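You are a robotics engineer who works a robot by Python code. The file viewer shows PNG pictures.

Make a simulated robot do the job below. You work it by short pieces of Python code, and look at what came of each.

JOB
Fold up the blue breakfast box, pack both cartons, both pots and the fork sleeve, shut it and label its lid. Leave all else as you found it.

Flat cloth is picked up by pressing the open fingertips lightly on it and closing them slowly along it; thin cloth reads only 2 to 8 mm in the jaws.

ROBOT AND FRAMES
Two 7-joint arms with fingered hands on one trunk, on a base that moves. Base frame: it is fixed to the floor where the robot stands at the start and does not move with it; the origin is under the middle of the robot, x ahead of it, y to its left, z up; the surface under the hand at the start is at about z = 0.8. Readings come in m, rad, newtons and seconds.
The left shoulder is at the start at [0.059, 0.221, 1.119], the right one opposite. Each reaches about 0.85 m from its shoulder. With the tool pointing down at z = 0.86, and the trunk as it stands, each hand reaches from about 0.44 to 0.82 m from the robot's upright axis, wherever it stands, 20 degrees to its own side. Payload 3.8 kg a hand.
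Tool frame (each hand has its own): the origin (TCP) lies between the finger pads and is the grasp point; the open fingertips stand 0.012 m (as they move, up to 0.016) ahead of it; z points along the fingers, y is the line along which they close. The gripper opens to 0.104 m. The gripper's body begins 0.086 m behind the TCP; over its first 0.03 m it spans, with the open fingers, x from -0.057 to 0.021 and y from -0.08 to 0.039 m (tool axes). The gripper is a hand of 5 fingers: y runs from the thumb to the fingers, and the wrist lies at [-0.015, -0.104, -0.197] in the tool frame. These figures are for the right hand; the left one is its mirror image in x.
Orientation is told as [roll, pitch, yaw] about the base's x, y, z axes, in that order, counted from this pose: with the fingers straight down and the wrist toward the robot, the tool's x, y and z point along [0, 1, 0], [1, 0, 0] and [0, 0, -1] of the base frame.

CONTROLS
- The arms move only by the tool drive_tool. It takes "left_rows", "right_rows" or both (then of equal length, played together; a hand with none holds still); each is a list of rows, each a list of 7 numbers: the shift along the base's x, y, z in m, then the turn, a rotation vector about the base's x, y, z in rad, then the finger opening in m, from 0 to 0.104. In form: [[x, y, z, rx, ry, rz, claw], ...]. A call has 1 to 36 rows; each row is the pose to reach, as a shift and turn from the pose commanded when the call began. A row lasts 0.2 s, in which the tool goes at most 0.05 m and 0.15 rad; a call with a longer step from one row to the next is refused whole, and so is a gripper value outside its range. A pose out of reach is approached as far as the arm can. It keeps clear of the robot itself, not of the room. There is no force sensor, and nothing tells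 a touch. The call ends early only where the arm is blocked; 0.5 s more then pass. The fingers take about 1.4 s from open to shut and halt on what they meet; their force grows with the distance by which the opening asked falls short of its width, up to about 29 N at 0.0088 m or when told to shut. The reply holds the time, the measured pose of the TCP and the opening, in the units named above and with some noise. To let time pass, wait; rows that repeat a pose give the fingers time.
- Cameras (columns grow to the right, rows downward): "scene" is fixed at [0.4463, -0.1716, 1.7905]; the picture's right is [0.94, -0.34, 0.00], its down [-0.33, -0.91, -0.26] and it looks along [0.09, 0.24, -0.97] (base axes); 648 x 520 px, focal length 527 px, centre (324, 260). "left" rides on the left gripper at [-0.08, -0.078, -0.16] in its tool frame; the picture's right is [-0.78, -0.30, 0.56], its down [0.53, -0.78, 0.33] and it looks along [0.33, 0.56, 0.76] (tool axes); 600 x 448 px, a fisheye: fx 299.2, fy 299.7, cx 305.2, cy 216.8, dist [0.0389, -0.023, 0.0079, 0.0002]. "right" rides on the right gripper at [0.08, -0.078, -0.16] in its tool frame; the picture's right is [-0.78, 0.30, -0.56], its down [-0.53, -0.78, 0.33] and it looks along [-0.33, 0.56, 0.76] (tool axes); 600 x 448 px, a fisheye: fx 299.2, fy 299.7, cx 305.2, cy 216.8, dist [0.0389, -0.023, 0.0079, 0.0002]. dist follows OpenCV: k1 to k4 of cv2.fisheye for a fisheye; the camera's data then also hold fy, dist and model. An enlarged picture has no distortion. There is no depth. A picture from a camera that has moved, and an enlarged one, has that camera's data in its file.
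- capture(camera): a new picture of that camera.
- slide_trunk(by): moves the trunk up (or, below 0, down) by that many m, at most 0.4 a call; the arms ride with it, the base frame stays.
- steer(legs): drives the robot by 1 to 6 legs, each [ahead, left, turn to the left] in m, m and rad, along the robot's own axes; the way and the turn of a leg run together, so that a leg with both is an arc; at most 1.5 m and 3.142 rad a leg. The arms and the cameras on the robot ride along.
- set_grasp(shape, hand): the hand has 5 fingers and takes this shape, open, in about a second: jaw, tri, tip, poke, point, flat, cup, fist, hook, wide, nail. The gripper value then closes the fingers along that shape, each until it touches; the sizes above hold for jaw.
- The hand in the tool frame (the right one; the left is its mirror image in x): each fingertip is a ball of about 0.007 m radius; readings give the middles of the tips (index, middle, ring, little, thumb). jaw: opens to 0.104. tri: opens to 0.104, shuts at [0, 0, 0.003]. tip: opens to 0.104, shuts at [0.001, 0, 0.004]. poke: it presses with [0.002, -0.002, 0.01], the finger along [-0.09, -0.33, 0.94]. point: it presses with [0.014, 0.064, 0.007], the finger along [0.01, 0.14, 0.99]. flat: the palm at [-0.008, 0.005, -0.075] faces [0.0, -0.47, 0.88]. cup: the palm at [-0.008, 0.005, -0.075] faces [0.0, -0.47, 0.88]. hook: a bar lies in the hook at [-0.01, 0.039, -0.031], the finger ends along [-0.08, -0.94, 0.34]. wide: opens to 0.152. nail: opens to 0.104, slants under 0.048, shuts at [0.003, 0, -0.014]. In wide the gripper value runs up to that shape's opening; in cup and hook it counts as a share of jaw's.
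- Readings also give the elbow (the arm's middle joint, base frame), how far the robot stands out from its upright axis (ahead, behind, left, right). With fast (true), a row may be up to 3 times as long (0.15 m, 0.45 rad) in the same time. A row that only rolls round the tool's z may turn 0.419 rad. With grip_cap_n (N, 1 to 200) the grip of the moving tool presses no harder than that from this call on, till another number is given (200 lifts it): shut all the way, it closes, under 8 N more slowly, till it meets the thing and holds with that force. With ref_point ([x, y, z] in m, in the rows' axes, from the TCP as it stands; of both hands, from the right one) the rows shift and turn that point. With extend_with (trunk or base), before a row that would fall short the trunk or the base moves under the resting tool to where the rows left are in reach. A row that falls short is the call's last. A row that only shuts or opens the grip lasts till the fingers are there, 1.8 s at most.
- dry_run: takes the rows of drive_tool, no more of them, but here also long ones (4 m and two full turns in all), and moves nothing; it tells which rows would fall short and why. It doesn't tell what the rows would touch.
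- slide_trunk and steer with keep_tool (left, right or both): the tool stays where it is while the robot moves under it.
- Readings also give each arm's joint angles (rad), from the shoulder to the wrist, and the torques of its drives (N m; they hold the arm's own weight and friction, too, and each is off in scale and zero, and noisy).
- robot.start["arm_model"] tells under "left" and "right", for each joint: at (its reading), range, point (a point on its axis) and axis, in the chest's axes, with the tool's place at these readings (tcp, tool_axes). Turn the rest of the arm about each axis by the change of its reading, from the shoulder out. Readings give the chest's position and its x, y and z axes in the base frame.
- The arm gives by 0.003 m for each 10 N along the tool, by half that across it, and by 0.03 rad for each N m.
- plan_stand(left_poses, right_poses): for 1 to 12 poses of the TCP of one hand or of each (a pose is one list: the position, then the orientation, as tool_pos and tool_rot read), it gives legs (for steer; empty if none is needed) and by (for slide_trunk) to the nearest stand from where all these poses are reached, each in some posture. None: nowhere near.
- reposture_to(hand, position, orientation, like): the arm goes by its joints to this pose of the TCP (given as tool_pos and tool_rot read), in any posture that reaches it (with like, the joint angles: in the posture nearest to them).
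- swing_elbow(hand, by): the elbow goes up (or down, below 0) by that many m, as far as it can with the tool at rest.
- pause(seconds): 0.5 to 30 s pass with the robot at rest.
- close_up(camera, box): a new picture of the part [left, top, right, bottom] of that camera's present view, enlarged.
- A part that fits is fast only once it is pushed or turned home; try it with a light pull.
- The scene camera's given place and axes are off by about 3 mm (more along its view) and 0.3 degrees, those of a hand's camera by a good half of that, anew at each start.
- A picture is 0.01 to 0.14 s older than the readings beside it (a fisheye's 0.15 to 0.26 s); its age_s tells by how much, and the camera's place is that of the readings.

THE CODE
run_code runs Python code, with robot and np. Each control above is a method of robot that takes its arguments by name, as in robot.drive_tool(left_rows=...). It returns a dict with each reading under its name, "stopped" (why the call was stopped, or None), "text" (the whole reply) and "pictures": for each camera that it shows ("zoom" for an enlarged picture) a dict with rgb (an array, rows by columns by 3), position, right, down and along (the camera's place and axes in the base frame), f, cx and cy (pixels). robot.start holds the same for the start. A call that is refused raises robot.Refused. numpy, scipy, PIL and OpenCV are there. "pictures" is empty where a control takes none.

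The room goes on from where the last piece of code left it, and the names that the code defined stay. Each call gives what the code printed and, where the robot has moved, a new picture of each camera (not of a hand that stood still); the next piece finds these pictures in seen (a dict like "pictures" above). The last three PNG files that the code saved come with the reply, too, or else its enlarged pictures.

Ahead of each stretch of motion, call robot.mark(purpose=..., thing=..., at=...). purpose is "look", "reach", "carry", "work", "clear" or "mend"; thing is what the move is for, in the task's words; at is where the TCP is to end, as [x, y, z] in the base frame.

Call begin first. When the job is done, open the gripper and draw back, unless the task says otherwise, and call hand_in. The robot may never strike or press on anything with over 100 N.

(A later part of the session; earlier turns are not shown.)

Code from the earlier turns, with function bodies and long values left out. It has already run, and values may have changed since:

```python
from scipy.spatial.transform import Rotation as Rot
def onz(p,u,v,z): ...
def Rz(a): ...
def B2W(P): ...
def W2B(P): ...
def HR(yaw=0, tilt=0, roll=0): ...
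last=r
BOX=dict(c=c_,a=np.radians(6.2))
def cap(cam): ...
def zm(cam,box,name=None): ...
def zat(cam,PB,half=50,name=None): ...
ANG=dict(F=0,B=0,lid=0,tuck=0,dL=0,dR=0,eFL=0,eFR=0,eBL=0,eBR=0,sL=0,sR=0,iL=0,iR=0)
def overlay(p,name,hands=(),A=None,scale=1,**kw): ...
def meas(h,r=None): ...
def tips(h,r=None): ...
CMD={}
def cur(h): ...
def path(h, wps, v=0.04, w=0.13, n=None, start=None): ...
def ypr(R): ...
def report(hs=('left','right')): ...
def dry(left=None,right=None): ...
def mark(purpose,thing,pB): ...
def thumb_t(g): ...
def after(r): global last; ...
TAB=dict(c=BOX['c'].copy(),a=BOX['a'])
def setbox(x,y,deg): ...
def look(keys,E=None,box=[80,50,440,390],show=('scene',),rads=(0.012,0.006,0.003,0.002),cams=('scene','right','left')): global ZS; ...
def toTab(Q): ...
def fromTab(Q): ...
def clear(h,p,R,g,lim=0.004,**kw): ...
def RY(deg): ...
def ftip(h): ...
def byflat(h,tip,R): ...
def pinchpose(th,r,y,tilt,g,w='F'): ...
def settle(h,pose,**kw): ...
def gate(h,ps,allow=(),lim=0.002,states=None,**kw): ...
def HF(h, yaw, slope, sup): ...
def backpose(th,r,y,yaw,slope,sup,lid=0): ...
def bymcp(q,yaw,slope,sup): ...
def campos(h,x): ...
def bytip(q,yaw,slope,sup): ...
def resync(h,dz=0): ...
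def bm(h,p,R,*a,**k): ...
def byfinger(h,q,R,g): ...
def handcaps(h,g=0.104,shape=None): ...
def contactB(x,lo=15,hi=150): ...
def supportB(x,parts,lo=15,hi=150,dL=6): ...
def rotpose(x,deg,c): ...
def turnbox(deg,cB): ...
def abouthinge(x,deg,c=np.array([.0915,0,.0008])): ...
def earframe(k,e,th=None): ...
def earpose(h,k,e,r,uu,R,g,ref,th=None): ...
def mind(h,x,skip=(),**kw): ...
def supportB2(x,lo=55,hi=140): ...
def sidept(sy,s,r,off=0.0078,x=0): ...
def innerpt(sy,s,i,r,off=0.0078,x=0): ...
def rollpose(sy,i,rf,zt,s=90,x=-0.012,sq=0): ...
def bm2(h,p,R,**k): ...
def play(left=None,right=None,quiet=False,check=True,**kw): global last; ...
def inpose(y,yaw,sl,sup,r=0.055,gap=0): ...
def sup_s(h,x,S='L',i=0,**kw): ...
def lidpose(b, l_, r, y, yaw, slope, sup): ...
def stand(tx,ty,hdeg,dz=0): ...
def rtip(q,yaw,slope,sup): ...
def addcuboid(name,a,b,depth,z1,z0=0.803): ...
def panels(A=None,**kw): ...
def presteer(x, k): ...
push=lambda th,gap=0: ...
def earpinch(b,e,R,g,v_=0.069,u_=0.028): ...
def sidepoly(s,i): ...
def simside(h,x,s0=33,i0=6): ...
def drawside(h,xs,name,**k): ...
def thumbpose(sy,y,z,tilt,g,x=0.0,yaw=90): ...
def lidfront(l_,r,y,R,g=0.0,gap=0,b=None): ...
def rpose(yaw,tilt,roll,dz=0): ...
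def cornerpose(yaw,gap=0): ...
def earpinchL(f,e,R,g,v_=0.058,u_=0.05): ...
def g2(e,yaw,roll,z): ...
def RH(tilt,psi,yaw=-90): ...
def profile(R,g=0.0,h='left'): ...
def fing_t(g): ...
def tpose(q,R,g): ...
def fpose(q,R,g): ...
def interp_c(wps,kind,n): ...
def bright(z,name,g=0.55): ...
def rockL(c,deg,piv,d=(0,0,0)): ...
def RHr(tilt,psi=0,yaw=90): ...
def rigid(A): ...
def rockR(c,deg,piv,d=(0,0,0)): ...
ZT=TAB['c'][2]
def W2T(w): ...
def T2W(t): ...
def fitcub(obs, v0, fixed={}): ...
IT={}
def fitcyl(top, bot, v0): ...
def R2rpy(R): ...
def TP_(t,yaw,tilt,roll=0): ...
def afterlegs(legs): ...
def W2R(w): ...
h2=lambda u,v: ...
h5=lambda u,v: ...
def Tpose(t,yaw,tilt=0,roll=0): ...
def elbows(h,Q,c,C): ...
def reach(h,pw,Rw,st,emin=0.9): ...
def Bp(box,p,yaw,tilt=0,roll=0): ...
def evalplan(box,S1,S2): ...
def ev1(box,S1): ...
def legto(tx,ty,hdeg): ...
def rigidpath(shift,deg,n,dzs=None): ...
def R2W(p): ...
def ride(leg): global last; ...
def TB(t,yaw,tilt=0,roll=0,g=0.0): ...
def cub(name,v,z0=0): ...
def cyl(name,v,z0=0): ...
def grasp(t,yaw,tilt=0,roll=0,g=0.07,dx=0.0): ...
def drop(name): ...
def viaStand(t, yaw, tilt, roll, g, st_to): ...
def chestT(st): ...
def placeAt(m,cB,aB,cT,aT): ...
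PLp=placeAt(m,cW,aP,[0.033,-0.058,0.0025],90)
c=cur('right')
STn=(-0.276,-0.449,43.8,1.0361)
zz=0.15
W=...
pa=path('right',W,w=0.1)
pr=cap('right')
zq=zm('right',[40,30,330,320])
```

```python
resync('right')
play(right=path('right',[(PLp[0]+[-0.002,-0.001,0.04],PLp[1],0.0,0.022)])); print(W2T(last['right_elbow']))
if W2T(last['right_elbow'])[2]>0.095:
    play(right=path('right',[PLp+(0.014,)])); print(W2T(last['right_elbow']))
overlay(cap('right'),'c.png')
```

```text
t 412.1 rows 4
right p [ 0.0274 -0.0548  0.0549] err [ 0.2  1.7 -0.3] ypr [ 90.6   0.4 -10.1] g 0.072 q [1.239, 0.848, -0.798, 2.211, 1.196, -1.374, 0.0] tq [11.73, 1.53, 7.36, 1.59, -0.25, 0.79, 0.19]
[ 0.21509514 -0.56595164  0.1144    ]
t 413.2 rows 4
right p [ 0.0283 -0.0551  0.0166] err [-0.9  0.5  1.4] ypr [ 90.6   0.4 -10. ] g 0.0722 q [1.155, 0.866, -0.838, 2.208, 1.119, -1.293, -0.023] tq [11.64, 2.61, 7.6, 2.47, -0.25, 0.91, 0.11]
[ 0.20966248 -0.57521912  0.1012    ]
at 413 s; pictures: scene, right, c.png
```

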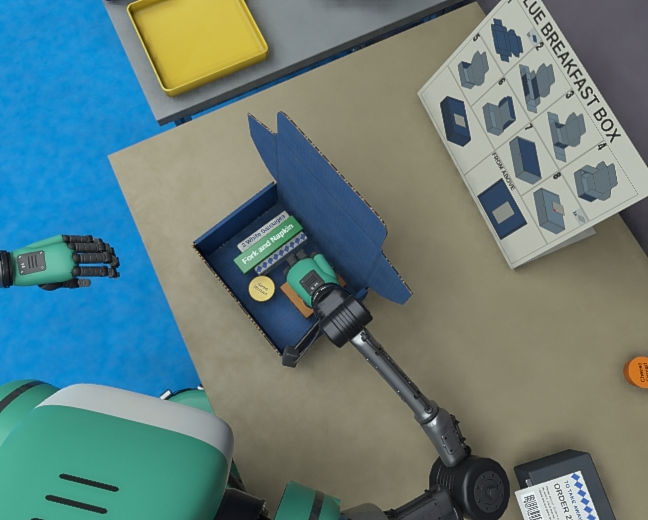

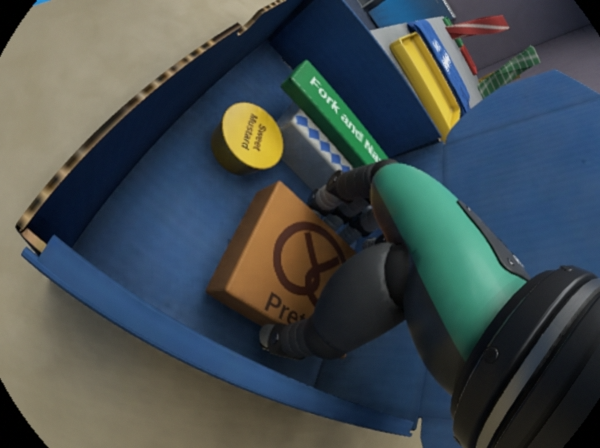

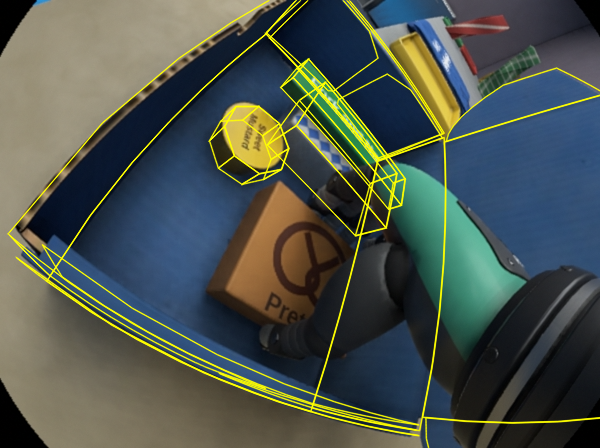

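```python
c=cur('right'); o2=(c[0]+[0,0.001,-0.001],c[1],0.085)
mark('clear','pretzel carton',o2[0]+[0,0,0.1])
play(right=[(c[0]-[0,0,0.001],c[1],0.0),(o2[0],c[1],0.078),o2]+path('right',[(o2[0]+[-0.001,0,0.045],c[1],0.085,0.026),(o2[0]+[-0.012,-0.003,0.11],HR(93,0,-10),0.08,0.032)],start=o2))
t=toTab(np.array([0.033,-0.058,0])); IT['pretzel'][:3]=[t[0],t[1],15]; cub('pretzel',IT['pretzel'],0.002)
robot.mark(purpose='reach',thing='cheese pot',at=[float(a) for a in T2W([0.604,-0.568,0.014])])
r=robot.swing_elbow(hand='right',by=0.09); after(r); print(r['stopped'],W2T(last['right_elbow']),last['right_joint angles']); report(['right'])
```

```text
t 415.7 rows 8
right p [ 0.018  -0.0577  0.126 ] err [ 0.9 -0.1  1.8] ypr [92.7  0.1 -9.9] g 0.0801 q [1.407, 0.787, -0.738, 2.175, 1.351, -1.518, 0.016] tq [12.14, 0.9, 6.56, -0.03, -0.2, 0.73, 0.17]
None [ 0.23471924 -0.57512469  0.2298    ] [1.852, 0.979, -1.227, 2.175, 1.543, -1.213, 0.054]
right p [ 0.0183 -0.0573  0.1255] err [1.1 0.2 1.3] ypr [92.7  0.1 -9.9] g 0.0801 q [1.852, 0.979, -1.227, 2.175, 1.543, -1.213, 0.054] tq [11.22, 0.81, 8.15, -1.26, -0.18, 0.74, 0.11]
at 417 s; pictures: scene, right
```

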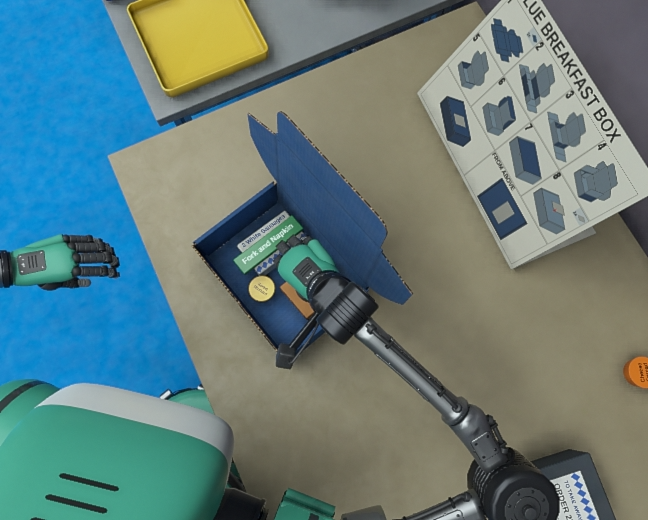

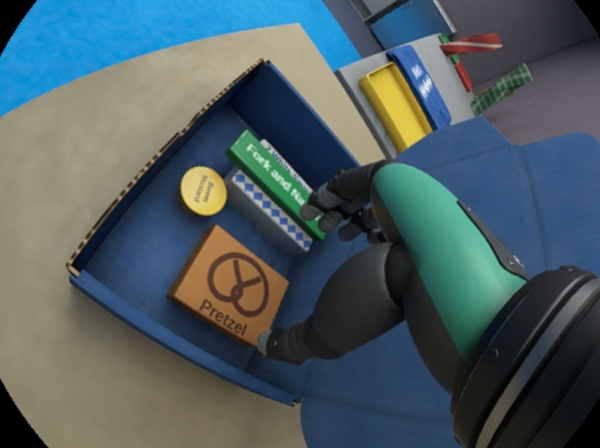

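```python
resync('right'); v=IT['cheese']; GC=grasp([v[0],v[1],0.0145],48,0,-8,0.078,dx=0.002)
print(reach('right',B2W(GC[0]),Rz(BOX['a'])@GC[1],STn))
W=[(np.array([0.010,-0.14,zz-0.004]),HR(99,0,-10),0.078,0.03),(np.array([0.026,-0.228,zz]),HR(103,0,-10),0.078,0.03),(np.array([0.075,-0.305,zz]),HR(97,0,-10),0.078,0.03),(np.array([0.22,-0.44,zz-0.005]),HR(62,0,-9),0.078,0.04),(GC[0]+[-0.012,0.01,0.075],GC[1],0.078,0.04),(GC[0]+[0,0,0.05],GC[1],0.078,0.025)]
pa=path('right',W,w=0.1)
print([(mind('right',x)[0],reach('right',B2W(x[0]),Rz(BOX['a'])@x[1],STn,emin=0.95)) for x in pa])
play(right=pa); print(W2T(last['right_elbow']))
cap('right'); zc2=zat('right',TB([v[0],v[1],0.012],0)[0],55,'a.png')
```

```text
0.83
[(0.035, 0.32), (0.044, 0.27), (0.05, 0.24), (0.051, 0.21), (0.048, 0.2), (0.043, 0.21), (0.034, 0.23), (0.024, 0.26), (0.024, 0.31), (0.044, 0.37), (0.071, 0.42), (0.096, 0.48), (0.121, 0.55), (0.116, 0.63), (0.108, 0.71), (0.1, 0.75), (0.091, 0.8), (0.088, 0.82), (0.097, 0.85), (0.079, 0.85), (0.062, 0.86), (0.044, 0.86), (0.034, 0.82)]
t 422.0 rows 23
right p [ 0.3791 -0.5617  0.0633] err [-0.5 -0.  -0.9] ypr [33.4 -0.1 -7.7] g 0.0781 q [1.648, 1.367, -1.122, 0.869, 1.663, -1.124, -0.688] tq [9.27, 4.14, 6.83, 1.59, 0.24, 0.81, 0.18]
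[ 0.20231466 -0.68637572  0.2174    ]
at 422 s; pictures: scene, right, a.png
```

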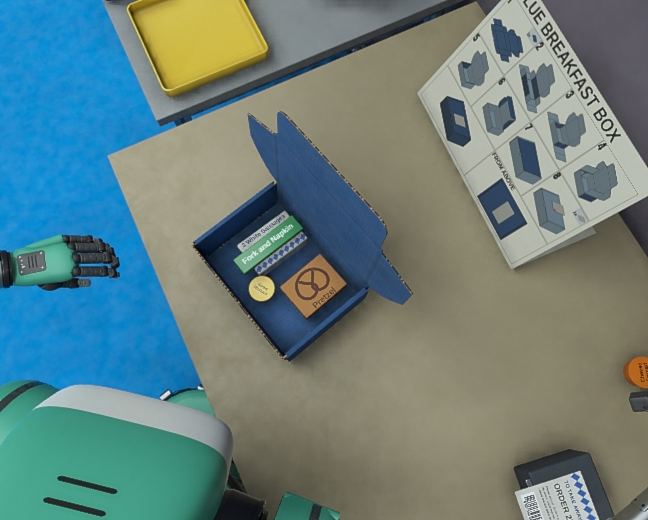

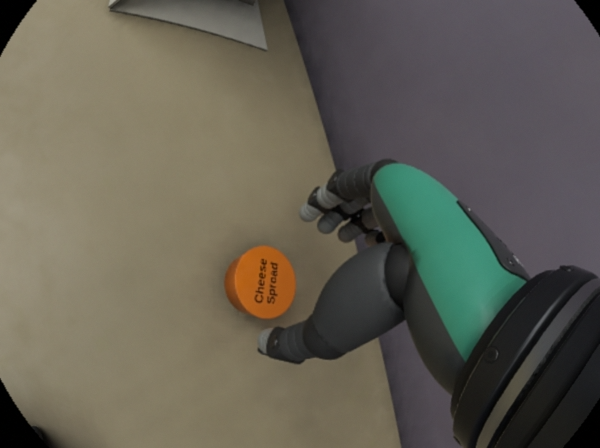

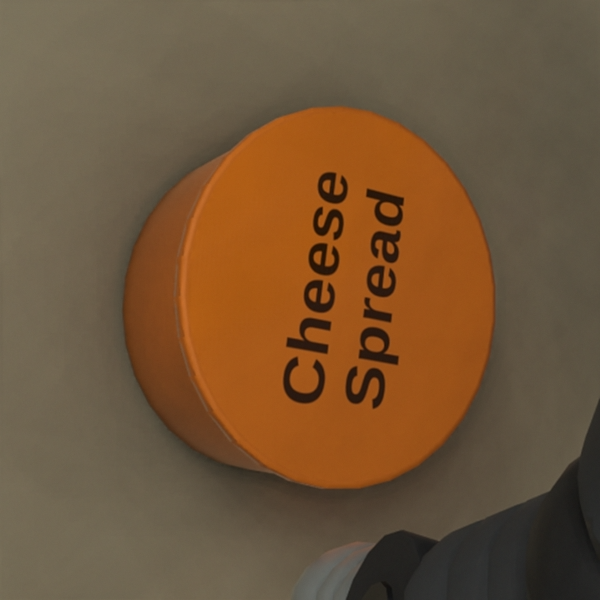

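```python
top=[(zc2,u,v) for u,v in [(333,106),(410,128),(465,190),(495,300),(470,400),(410,468),(340,489),(260,462),(205,392),(179,300),(195,210),(250,136)]]; bot=[(zc2,u,v) for u,v in [(190,172),(145,228),(123,310),(138,385),(180,440),(215,460)]]
v=fitcyl(top,bot,IT['cheese']); IT['cheese']=v; cyl('cheese',v)
resync('right'); GC=grasp([v[0],v[1],0.0155],48,0,-8,0.076,dx=0.002)
play(right=path('right',[GC+(0.018,)])); print(W2T(last['right_elbow']),toTab(tips('right')).round(4))
c=cur('right'); play(right=[(c[0],c[1],0.0)],grip_cap_n=10); print(np.round(last['right_fingertips'],4))
overlay(cap('right'),'c.png')
```

```text
[ 0.603  -0.5697  0.0275  0.0248  0.0222] 0.81
t 423.3 rows 4
right p [ 0.3788 -0.5614  0.0152] err [ 0.5  1.5 -0. ] ypr [32.9  0.2 -8.3] g 0.0763 q [1.513, 1.391, -1.14, 0.908, 1.745, -0.991, -0.695] tq [9.34, 5.18, 7.06, 0.21, 0.32, 0.81, 0.19]
[ 0.19576877 -0.69200168  0.2066    ] [[ 0.6276 -0.5304  0.0104]
 [ 0.6405 -0.5406  0.0128]
 [ 0.6532 -0.551   0.019 ]
 [ 0.6628 -0.5587  0.0363]
 [ 0.5709 -0.6011  0.0119]]
t 425.3 rows 1
right p [ 0.379  -0.5612  0.0147] err [ 0.6  1.7 -0.5] ypr [32.9  0.2 -8.3] g 0.0463 q [1.513, 1.391, -1.14, 0.908, 1.744, -0.991, -0.695] tq [9.68, 6.29, 7.19, 0.57, 0.32, 0.79, 0.13]
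[[ 0.0056  0.028   0.0041]
 [-0.0112  0.0293  0.0034]
 [-0.0273  0.0252 -0.0007]
 [-0.0427  0.0267 -0.0118]
 [ 0.0019 -0.0329  0.0024]]
at 425 s; pictures: scene, right, c.png
```

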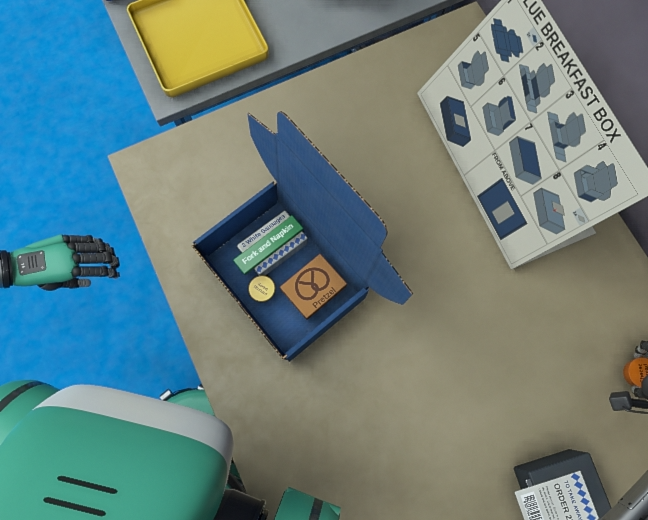

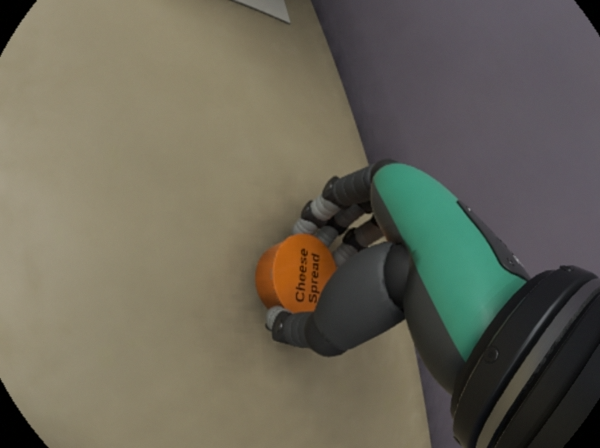

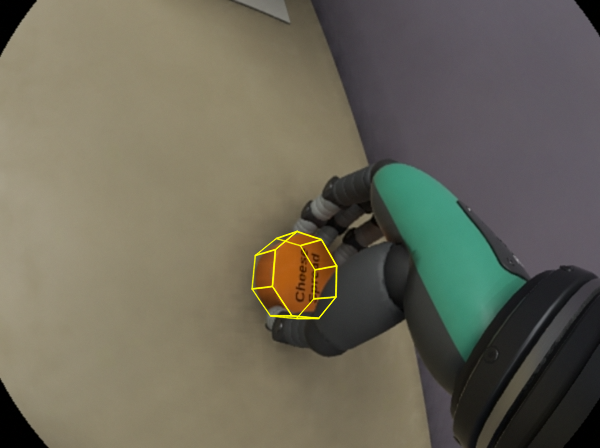

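```python
drop('cheese'); m=meas('right'); cW=TB([v[0],v[1],0],0)[0]+m[1]@[-0.002,-0.002,0]; cW[2]=0
PLc=placeAt(m,cW,ypr(m[1])[0],[0.026,-0.056,0.0275],93); print(PLc[0],ypr(PLc[1]),clear('right',PLc[0],PLc[1],0.07,lim=0.015))
c=cur('right')
W=[(c[0]+[-0.008,0.004,0.055],c[1],0,0.03),(np.array([0.22,-0.44,zz-0.01]),HR(62,0,-9),0,0.042),(np.array([0.075,-0.305,zz]),HR(97,0,-9),0,0.034),(np.array([0.026,-0.228,zz]),HR(103,0,-9),0,0.028),(np.array([0.010,-0.14,zz-0.008]),HR(99,0,-8),0,0.03),(PLc[0]+[-0.005,-0.004,0.075],PLc[1],0,0.03),(PLc[0]+[0,0,0.03],PLc[1],0,0.02)]
pa=path('right',W,w=0.1)
print([(mind('right',(x[0],x[1],0.05))[0]) for x in pa])
mark('carry','cheese pot',PLc[0])
play(right=pa); print(W2T(last['right_elbow']))
overlay(cap('right'),'c.png')
```

```text
[ 0.02081067 -0.05281377  0.0422    ] [93.   0.2 -8.3] ['pretzelT/th 3', 'pretzel0/th 3', 'pretzel2/idx 5']
[0.02, 0.049, 0.07, 0.088, 0.102, 0.094, 0.102, 0.113, 0.122, 0.131, 0.113, 0.089, 0.064, 0.037, 0.022, 0.028, 0.034, 0.041, 0.046, 0.046, 0.043, 0.036, 0.037, 0.034, 0.029, 0.026]
t 430.9 rows 26
right p [ 0.0217 -0.0527  0.0732] err [0.9 0.1 1. ] ypr [92.9  0.2 -8.5] g 0.0456 q [1.751, 0.997, -1.288, 2.187, 1.447, -1.117, 0.045] tq [11.44, -0.16, 8.12, -0.35, -0.29, 0.95, 0.16]
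[ 0.23573333 -0.58338251  0.2105    ]
at 431 s; pictures: scene, right, c.png
```

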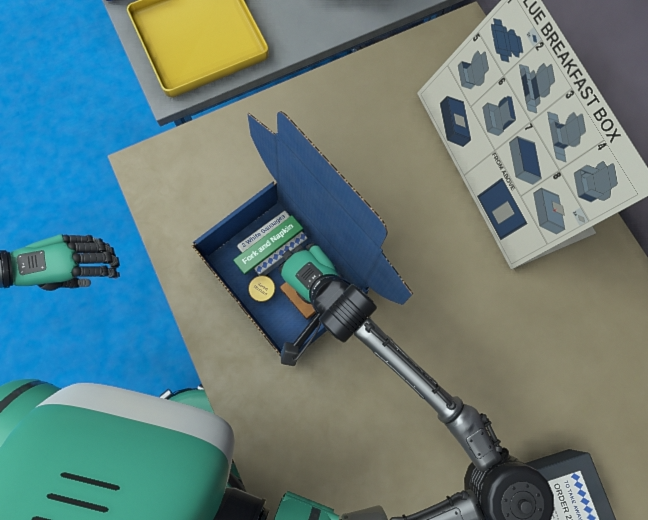

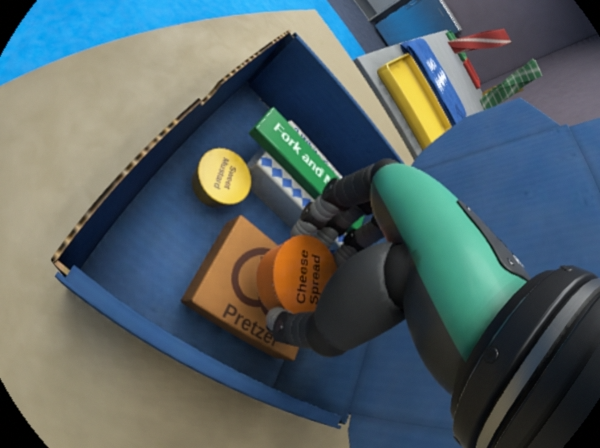

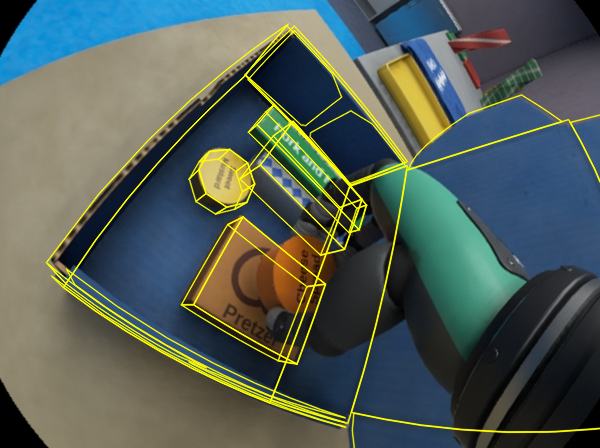

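```python
c=cur('right'); tg=PLc[0]+[-0.001,0,-0.0005]
play(right=path('right',[(tg,PLc[1],0.0,0.013)]))
o2=(tg,PLc[1],0.07)
mark('clear','cheese pot',o2[0]+[-0.04,0,0.11])
play(right=[o2]+path('right',[(o2[0]+[-0.001,0,0.04],o2[1],0.07,0.026),(np.array([-0.025,-0.06,0.16]),HR(78,3,-5),0.055,0.036)],start=o2))
t=toTab(np.array([0.026,-0.056,0])); IT['cheese'][:2]=t[:2]; cyl('cheese',IT['cheese'],0.027)
look(['x','y','a','B','F','lid'],box=[120,60,440,400],show=('scene',),rads=(0.004,0.002),cams=('scene','left'))
def lidframe(gam,B=None):
    B=np.radians(ANG['B'] if B is None else B); g=np.radians(gam)
    return np.array([0.0915+0.082*np.cos(B),0,0.0008+0.082*np.sin(B)]),np.array([-np.sin(g),0,np.cos(g)]),np.array([-np.cos(g),0,-np.sin(g)])
def flappose(sy,gam,d,w,l,beta,alpha,g,B=None):
    o,el,en=lidframe(gam,B); ey=np.array([0,sy,0.]); d,b,a=np.radians([d,beta,alpha])
    th=o+ey*0.122+el*l+w*(np.cos(d)*ey+np.sin(d)*en)+0.0078*(np.sin(d)*ey-np.cos(d)*en)
    z0=-np.cos(b)*ey+np.sin(b)*en; y=-np.sin(b)*ey-np.cos(b)*en; z=z0*np.cos(a)-el*np.sin(a); R=np.c_[np.cross(y,z),y,z]
    return (th-R@thumb_t(g),R,g)
def tuckpinch(gam,tau,lag,psi,y=-0.02,r=0.052,g=0.0):
    o,el,en=lidframe(gam); t=np.radians(tau); p=o+el*0.179+r*(np.cos(t)*el+np.sin(t)*en)+[0,y,0]
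    R=HR(0,gam+tau-lag,psi); return (p-R@[0,0,0.003],R,g)
def rB(h,x,st,emin=0.9): return reach(h,B2W(x[0]),Rz(BOX['a'])@x[1],st,emin)
bT=toTab(np.zeros(3)); aT=np.degrees(BOX['a']-TAB['a']); print(bT,aT)
for D in (0.43,0.47,0.51):
  for zc_ in (1.146,):
    st=(bT[0]-D*np.cos(np.radians(aT)),bT[1]-D*np.sin(np.radians(aT)),aT,zc_); print(D,np.round(st,3))
    for psi in (0,20,35): print(' tuck',psi,[rB('right',tuckpinch(g_,t_,l_,psi),st) for g_,t_,l_ in ((-4,0,0),(-6,40,5),(-10,75,10),(-14,108,15))])
    for be,al in ((12,10),(12,30),(25,10),(25,30),(25,45)): print(' flap',be,al,[rB('right',flappose(-1,g_,d_,0.045,0.12,be,al,0.045),st) for g_,d_ in ((-8,-15),(-5,50),(-4,100),(25,100),(58,100))])
    print(' label',[reach('right',*Tpose([0.285,-0.665,0.076],-9,t),st) for t in (45,60,75)])
```

```text
t 432.0 rows 4
right p [ 0.0213 -0.0511  0.0451] err [1.5 1.7 3.4] ypr [92.9  0.3 -8.5] g 0.0453 q [1.695, 1.002, -1.318, 2.197, 1.375, -1.068, 0.049] tq [10.3, 0.28, 6.45, -0.24, -0.2, 0.66, 0.1]
t 435.0 rows 7
right p [-0.0247 -0.0592  0.1585] err [ 0.3  0.8 -1.5] ypr [77.8  3.2 -5.2] g 0.0554 q [1.92, 0.96, -1.164, 2.306, 1.478, -1.309, 0.511] tq [11.04, -0.01, 6.96, -2.36, -0.53, 0.67, 0.14]
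{'x': 448.4, 'y': 72.4, 'a': 20.9, 'B': 83.3, 'F': 89.5, 'lid': 3.1} n 292 med mm 0.81
[ 0.08928694 -0.12379853  0.        ] 14.724431257529018
0.43 [-0.327 -0.233 14.724  1.146]
 tuck 0 [0.47, 0.37, 0.2, 0.37]
 tuck 20 [0.78, 0.26, 0.12, 0.3]
 tuck 35 [0.71, 0.24, 0.15, 0.35]
 flap 12 10 [0.88, 0.89, 0.76, 0.58, 0.65]
 flap 12 30 [0.92, 0.82, 0.69, 0.36, 0.37]
 flap 25 10 [0.65, 0.7, 0.79, 0.72, 0.53]
 flap 25 30 [0.73, 0.79, 0.89, 0.49, 0.36]
 flap 25 45 [0.77, 0.84, 0.82, 0.33, 0.18]
 label [0.62, 0.66, 0.3]
0.47 [-0.365 -0.243 14.724  1.146]
 tuck 0 [0.59, 0.5, 0.32, 0.49]
 tuck 20 [0.82, 0.4, 0.25, 0.44]
 tuck 35 [0.89, 0.39, 0.29, 0.49]
 flap 12 10 [0.85, 0.9, 0.94, 0.74, 0.68]
 flap 12 30 [0.86, 0.95, 0.87, 0.51, 0.49]
 flap 25 10 [0.59, 0.67, 0.76, 0.81, 0.64]
 flap 25 30 [0.68, 0.76, 0.85, 0.65, 0.5]
 flap 25 45 [0.73, 0.82, 0.9, 0.49, 0.3]
 label [0.72, 0.78, 0.39]
0.51 [-0.404 -0.253 14.724  1.146]
 tuck 0 [0.61, 0.64, 0.45, 0.62]
 tuck 20 [0.86, 0.55, 0.4, 0.58]
 tuck 35 [0.98, 0.55, 0.44, 0.57]
 flap 12 10 [0.71, 0.89, 0.94, 0.89, 0.68]
 flap 12 30 [0.8, 0.9, 1.02, 0.67, 0.63]
 flap 25 10 [-1, 0.63, 0.72, 0.78, 0.62]
 flap 25 30 [-1, 0.71, 0.81, 0.83, 0.64]
 flap 25 45 [0.28, 0.79, 0.85, 0.65, 0.44]
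 label [0.84, 0.86, 0.33]
at 435 s; pictures: scene, right, o0.png
```

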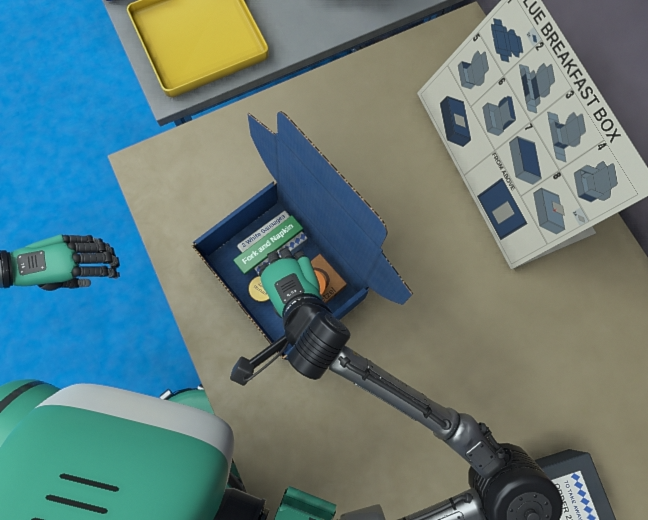

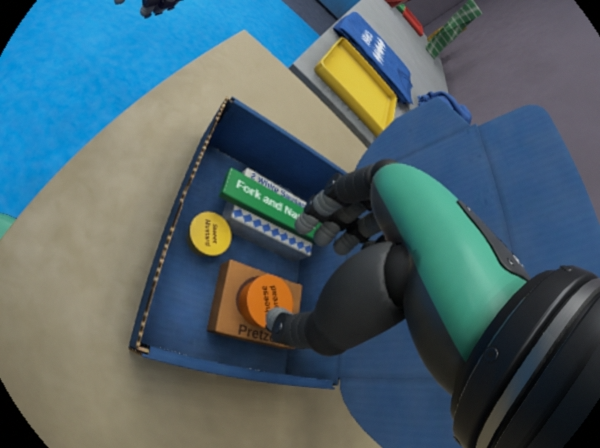

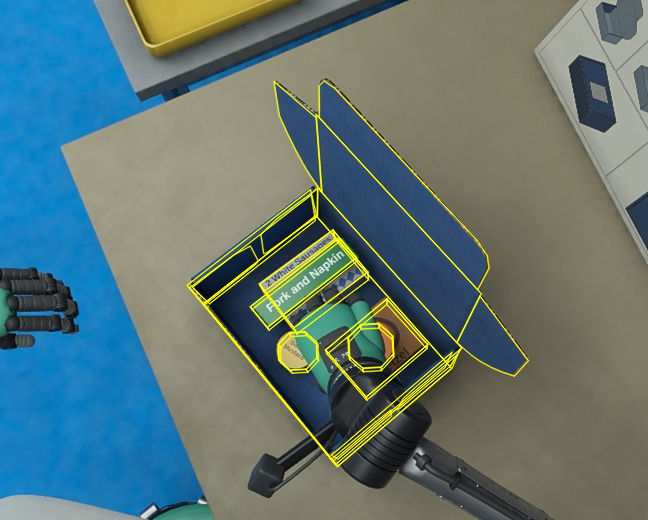

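```python
setbox(0.4511,0.0788,20.1); ANG.update(B=87.2,F=85.7,lid=-1.3)
ST3=(-0.384,-0.237,14,1.146); leg=legto(*ST3[:3]); print(leg)
def sweep(leg,n=6):
    x,y,hd=last['robot x, y, heading']; out=[]
    for s in np.linspace(0,1,n):
        t=leg[2]*s; M=np.array([[np.sin(t),-(1-np.cos(t))],[1-np.cos(t),np.sin(t)]])/leg[2]; d=Rz(hd)[:2,:2]@M@leg[:2]; o=np.array([x+d[0],y+d[1],0]); row=[]
        for h in ('left','right'):
            w=o+Rz(hd+t)@W2R(CMD[h][0]); R=Rz(t)@CMD[h][1]; row.append((W2B(w).round(3).tolist(),mind(h,(W2B(w),Rz(-BOX['a'])@R,CMD[h][2]))))
        print(row)
sweep(leg)
mark('reach','tuck flap of the breakfast box',np.array([0.11,-0.02,0.315]))
ride(leg)
r=robot.slide_trunk(by=0.105); after(r); resync('left'); resync('right'); print(r['stopped'],last['chest position']); report()
look(['x','y','a','B','F','lid','tuck','dL','dR'],box=[120,60,440,400],show=('scene','left','right'),rads=(0.004,0.002))
```

```text
[0.007995785227518796, 0.24034676571939972, -0.5194434910971455]
[([-0.254, 0.182, 0.089], (0.098, 'table/mid')), ([-0.027, -0.064, 0.16], (0.067, 'iR/th'))]
[([-0.232, 0.204, 0.089], (0.093, 'table/mid')), ([-0.032, -0.064, 0.16], (0.068, 'iR/th'))]
[([-0.208, 0.224, 0.089], (0.089, 'table/th')), ([-0.037, -0.064, 0.16], (0.068, 'iR/th'))]
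[([-0.183, 0.241, 0.089], (0.077, 'table/th')), ([-0.042, -0.063, 0.16], (0.07, 'iR/th'))]
[([-0.155, 0.256, 0.089], (0.068, 'table/th')), ([-0.047, -0.061, 0.16], (0.07, 'F/th'))]
[([-0.126, 0.267, 0.089], (0.067, 'table/th')), ([-0.051, -0.059, 0.16], (0.068, 'F/th'))]
stand [-0.38  -0.234] 13.3 t 436.9 None
None [0.0029, -0.0857, 1.1514]
left p [-0.1206  0.2647  0.1925] err [0. 0. 0.] ypr [-55.3  22.7  -0.8] g 0.0492 q [-0.058, 0.649, 0.675, 2.325, 1.688, -1.531, -0.588] tq [4.85, 8.29, 5.02, 3.32, 0.75, 0.9, -0.05]
right p [-0.0499 -0.0627  0.2645] err [0. 0. 0.] ypr [48.4  3.1 -5.2] g 0.0551 q [1.4, 0.794, -0.866, 2.182, 1.292, -1.477, 0.368] tq [12.46, 0.44, 7.45, 0.11, -0.3, 0.68, 0.16]
{'x': 453.1, 'y': 77.9, 'a': 20.5, 'B': 87.2, 'F': 85.6, 'lid': -1.4, 'tuck': -1.1, 'dL': 0.5, 'dR': -1.3} n 483 med mm 0.75
at 439 s; pictures: scene, right, left, o0.png, o1.png, o2.png
```

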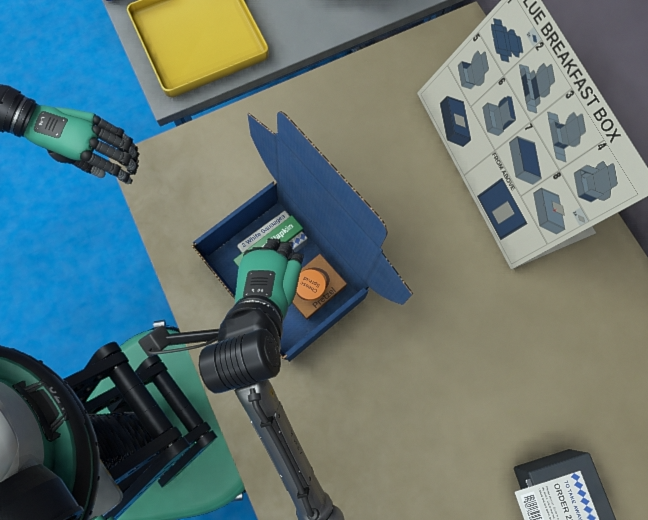

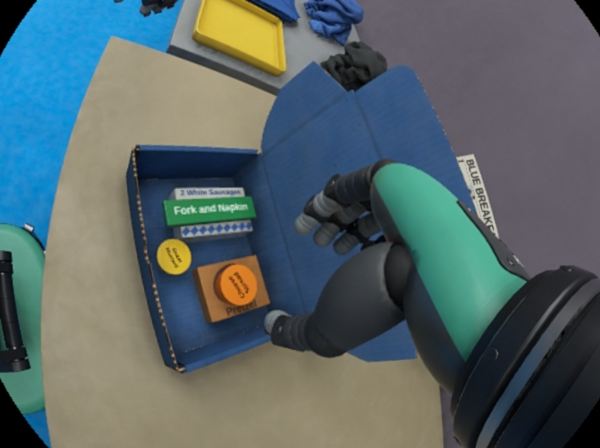

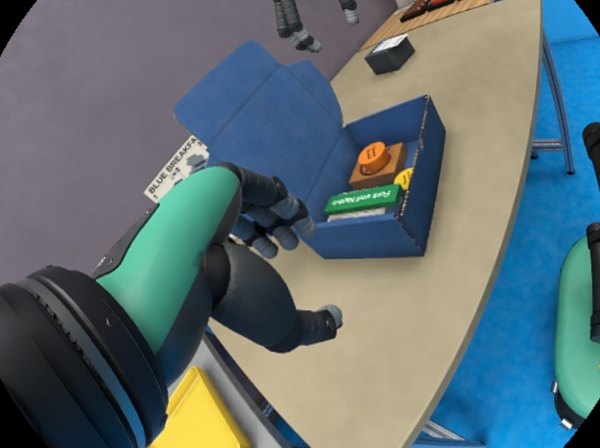

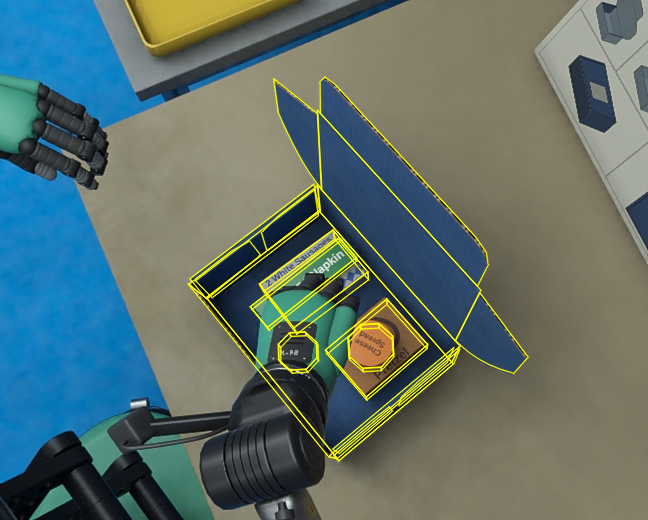

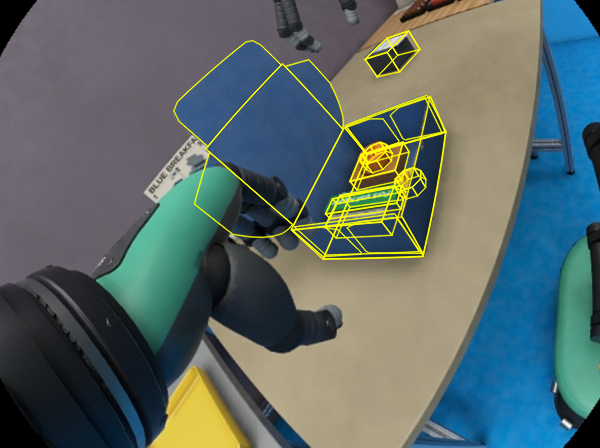

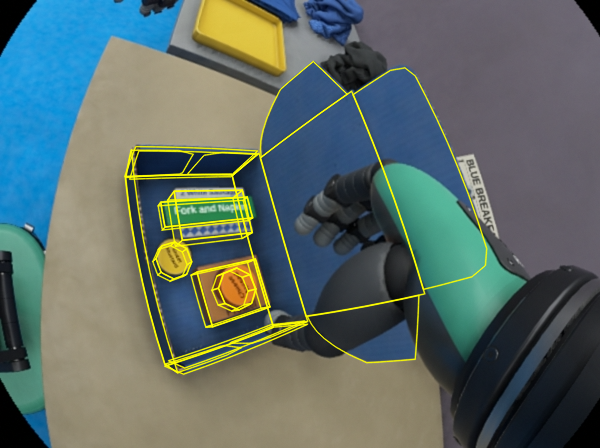

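```python
for k in ('must','cheese','saus','fork','pretzel'): drop(k)
STn=(-0.380,-0.234,13.3,1.1476); g0=ANG['B']+ANG['lid']-90; print(g0)
def angs(gam,**k): return dict(lid=gam+90-ANG['B'],**k)
PS=15
T0=tuckpinch(g0,-1,0,PS,y=-0.03,g=0.045)
TW=[(g0+3,8,-4),(g0+1,30,0),(-6,60,6),(-8,88,12),(-9,110,16)]
for g_,t_,l_ in TW:
    x=tuckpinch(g_,t_,l_,PS,y=-0.03); print(g_,t_,x[0].round(3),rB('right',x,STn),clear('right',*x,lim=0.004,**angs(g_,tuck=t_)))
up=(T0[0]+[0.003,-0.01,0.052],T0[1],0.045)
pr_=path('right',[(np.array([0.03,-0.055,0.35]),HR(18,-2,8),0.048),up+(0.035,),T0+(0.02,)],w=0.11)
print([mind('right',x) for x in pr_])
for be,al in ((12,15),(20,18)):
    print(be,[rB('left',flappose(1,g_,d_,0.048,0.12,be,al,0.05),STn) for g_,d_ in ((-9,-25),(-4,-25),(0,-20),(0,50),(0,105),(30,105),(58,100))])
LF0=flappose(1,-4,-32,0.052,0.12,12,15,0.05); print(LF0[0],ypr(LF0[1]),mind('left',LF0,**angs(-9)))
pl_=path('left',[(np.array([0.03,0.29,0.2]),Rot.from_matrix([cur('left')[1],LF0[1]]).mean().as_matrix(),0.05),(LF0[0]+[-0.012,0.075,0],LF0[1],0.05)],w=0.11)
print([mind('left',x) for x in pl_]); dry(left=pl_,right=pr_)
```

```text
-4.211788942124613
-1.2117889421246133 8 [ 0.093 -0.031  0.316] 0.74 ['tuck/th -9']
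-3.2117889421246133 30 [ 0.081 -0.031  0.31 ] 0.48 ['tuck/th -9']
-6 60 [ 0.07  -0.031  0.293] 0.28 ['tuck/th -9']
-8 88 [ 0.067 -0.031  0.27 ] 0.31 ['tuck/th -9']
-9 110 [ 0.07  -0.031  0.25 ] 0.5 ['tuck/th -9']
[(0.086, 'tuck/lit1'), (0.075, 'tuck/lit1'), (0.064, 'tuck/lit1'), (0.056, 'tuck/lit1'), (0.049, 'tuck/ring1'), (0.038, 'tuck/ring'), (0.022, 'tuck/ring'), (0.009, 'tuck/mid'), (0.024, 'tuck/mid'), (0.027, 'tuck/mid'), (0.021, 'tuck/mid'), (0.021, 'tuck/idx'), (0.021, 'tuck/idx')]
12 [0.82, 0.86, 0.89, 0.92, 0.91, 0.69, 0.72]
20 [0.6, 0.74, 0.76, 0.84, 0.9, 0.73, 0.7]
[0.17088555 0.1579385  0.19850378] [-12.   -3.9 -75.8] (0.013, 'dL/th1')
[(0.152, 'sL/idx'), (0.151, 'dL/lit1'), (0.136, 'dL/ring1'), (0.122, 'dL/ring1'), (0.11, 'dL/mid1'), (0.099, 'dL/mid1'), (0.086, 'dL/idx'), (0.075, 'dL/idx'), (0.066, 'dL/idx'), (0.059, 'dL/idx'), (0.056, 'dL/idx'), (0.057, 'dL/idx'), (0.053, 'dL/th'), (0.041, 'dL/th'), (0.038, 'dL/th')]
15 every row is in reach
left fingertips at the last pose, as now bent (base frame): [[0.551, 0.35, 1.007], [0.55, 0.354, 0.99], [0.548, 0.362, 0.976], [0.547, 0.377, 0.964], [0.487, 0.343, 1.005]]
right fingertips at the last pose, as now bent (base frame): [[0.6, 0.107, 1.114], [0.606, 0.091, 1.11], [0.612, 0.076, 1.11], [0.621, 0.06, 1.117], [0.537, 0.077, 1.12]]
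at 439 s; pictures: scene
```

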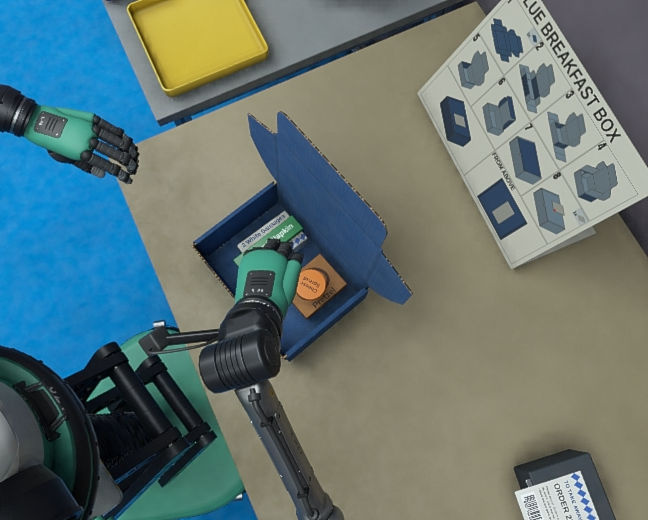

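```python
up=(T0[0]+[0.003,-0.01,0.058],T0[1],0.045)
pr_=path('right',[(np.array([0.035,-0.055,0.368]),HR(14,-3,10),0.048),up+(0.03,),T0+(0.02,)],w=0.11)
print([mind('right',x)[0] for x in pr_])
mark('reach','tuck flap of the breakfast box',T0[0])
play(left=pl_,right=pr_)
c=cur('right'); play(right=[(c[0],c[1],0.0)],grip_cap_n=20,quiet=False); print(tips('right').round(3))
look(['x','y','a','B','lid','tuck'],box=[120,40,480,400],show=('scene','left','right'),rads=(0.004,0.002))
```

```text
[0.087, 0.08, 0.073, 0.069, 0.061, 0.049, 0.034, 0.018, 0.029, 0.03, 0.022, 0.02, 0.021]
t 442.7 rows 15
left p [0.1591 0.2328 0.1994] err [ 0.2 -0.2  0.9] ypr [-12.1  -4.  -75.2] g 0.0492 q [1.033, 0.524, -0.157, 0.867, 1.735, -1.401, 0.15] tq [16.01, 5.07, 3.9, 6.03, 1.11, 0.35, -0.18]
right p [ 0.1127 -0.031   0.3184] err [-1.  -0.2  2.5] ypr [ 0.2 -5.2 14.7] g 0.0444 q [1.663, 0.38, -0.981, 1.398, 1.094, -1.597, 0.942] tq [16.85, -0.36, 7.22, 1.53, -0.38, 0.67, 0.14]
t 445.3 rows 1
right p [ 0.1126 -0.0309  0.3182] err [-1.1 -0.1  2.3] ypr [ 0.5 -5.2 14.8] g 0.0 q [1.662, 0.38, -0.981, 1.4, 1.096, -1.595, 0.939] tq [16.82, 0.26, 7.8, 1.89, -0.27, 0.83, 0.25]
[[ 0.114 -0.028  0.316]
 [ 0.114 -0.04   0.313]
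 [ 0.114 -0.057  0.31 ]
 [ 0.115 -0.076  0.318]
 [ 0.102 -0.031  0.318]]
{'x': 455.6, 'y': 75.5, 'a': 20.4, 'B': 88.3, 'lid': -1.8, 'tuck': -0.6} n 435 med mm 0.91
at 445 s; pictures: scene, right, left, o0.png, o1.png, o2.png
```

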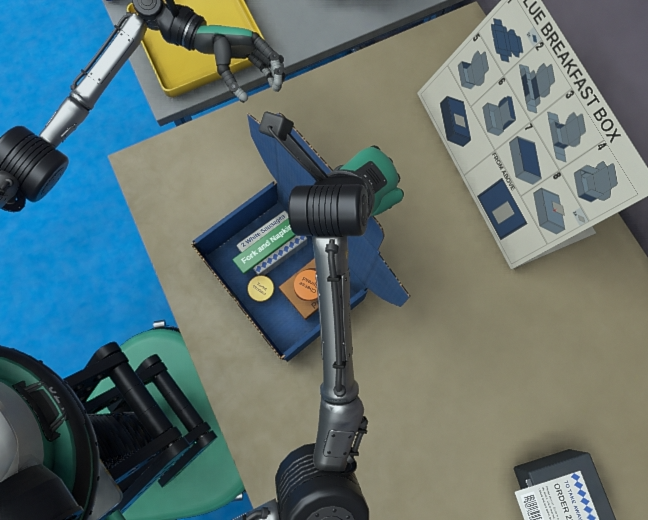

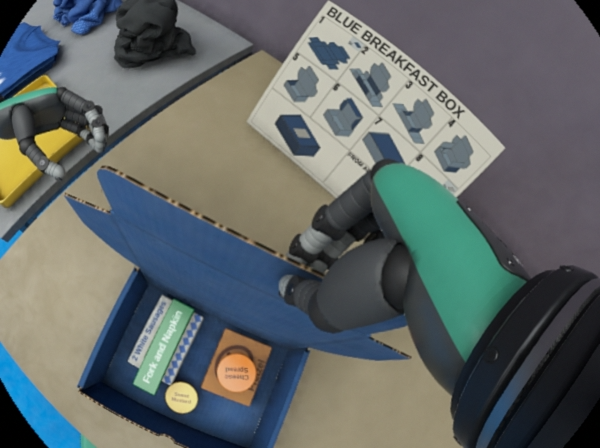

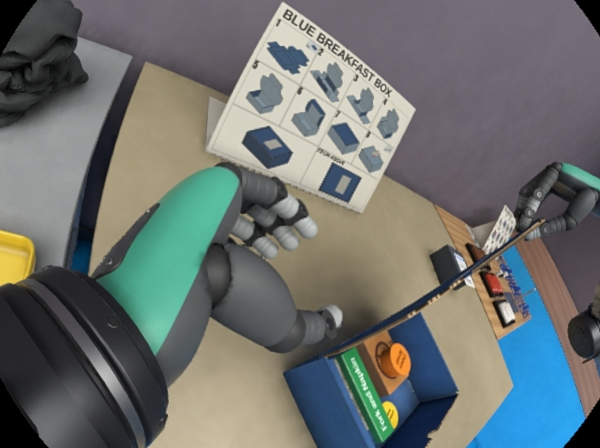

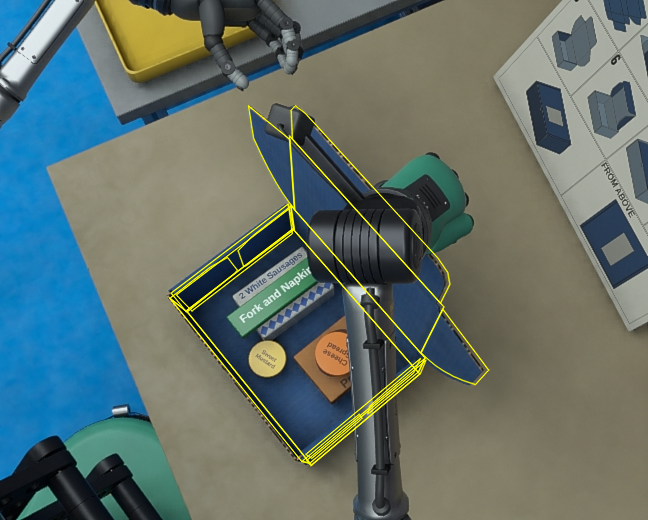

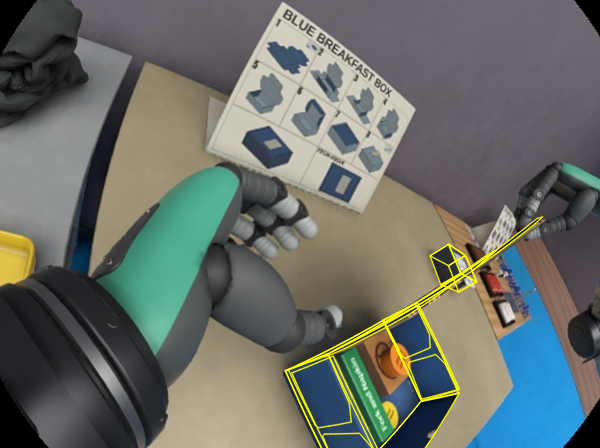

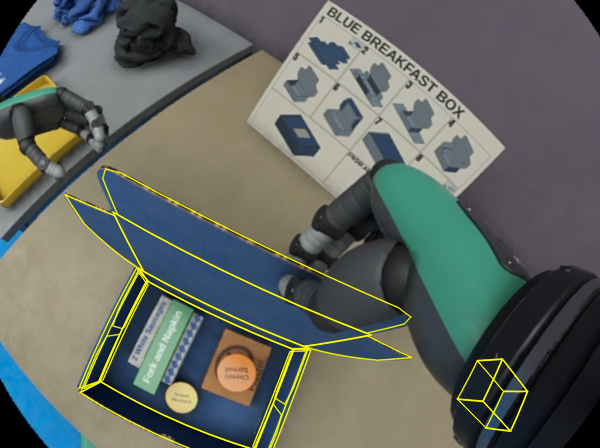

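```python
zm('left',[200,10,420,230],'a.png')
resync('right'); m=meas('right'); RT=0.0545; YT=m[0][1]+0.001
x=tuckpinch(-3.5,-0.6,0,PS,y=YT,r=RT); print(x[0],m[0])
TW=[(-1,9,-4),(-2,30,0),(-5,60,6),(-7,88,12),(-8,110,16)]
pa=path('right',[tuckpinch(g_,t_,l_,PS,y=YT,r=RT) for g_,t_,l_ in TW],v=0.02,w=0.11)
mark('work','tuck flap of the breakfast box',pa[-1][0])
play(right=pa); print(W2T(last['right_elbow']))
ANG.update(tuck=110,lid=-8+90-ANG['B'])
look(['x','y','a','B','lid','tuck'],box=[120,40,480,400],show=('scene','left'),rads=(0.008,0.004,0.002))
```

```text
[ 0.10900365 -0.02733375  0.31867974] [ 0.11114633 -0.02755729  0.3182    ]
t 449.0 rows 16
right p [ 0.0617 -0.0265  0.2515] err [-1.   0.8  2.6] ypr [-0.  86.7 15.2] g 0.0 q [1.004, 0.738, -1.381, 2.011, -1.297, -1.117, 2.0] tq [7.62, 1.86, 4.23, 2.26, 0.6, 0.23, 0.4]
[-0.06275509 -0.5689616   0.1937    ]
{'x': 452.5, 'y': 76.6, 'a': 18.8, 'B': 87.8, 'lid': -5.9, 'tuck': 107.5} n 353 med mm 0.71
at 449 s; pictures: scene, right, a.png, o0.png, o1.png
```

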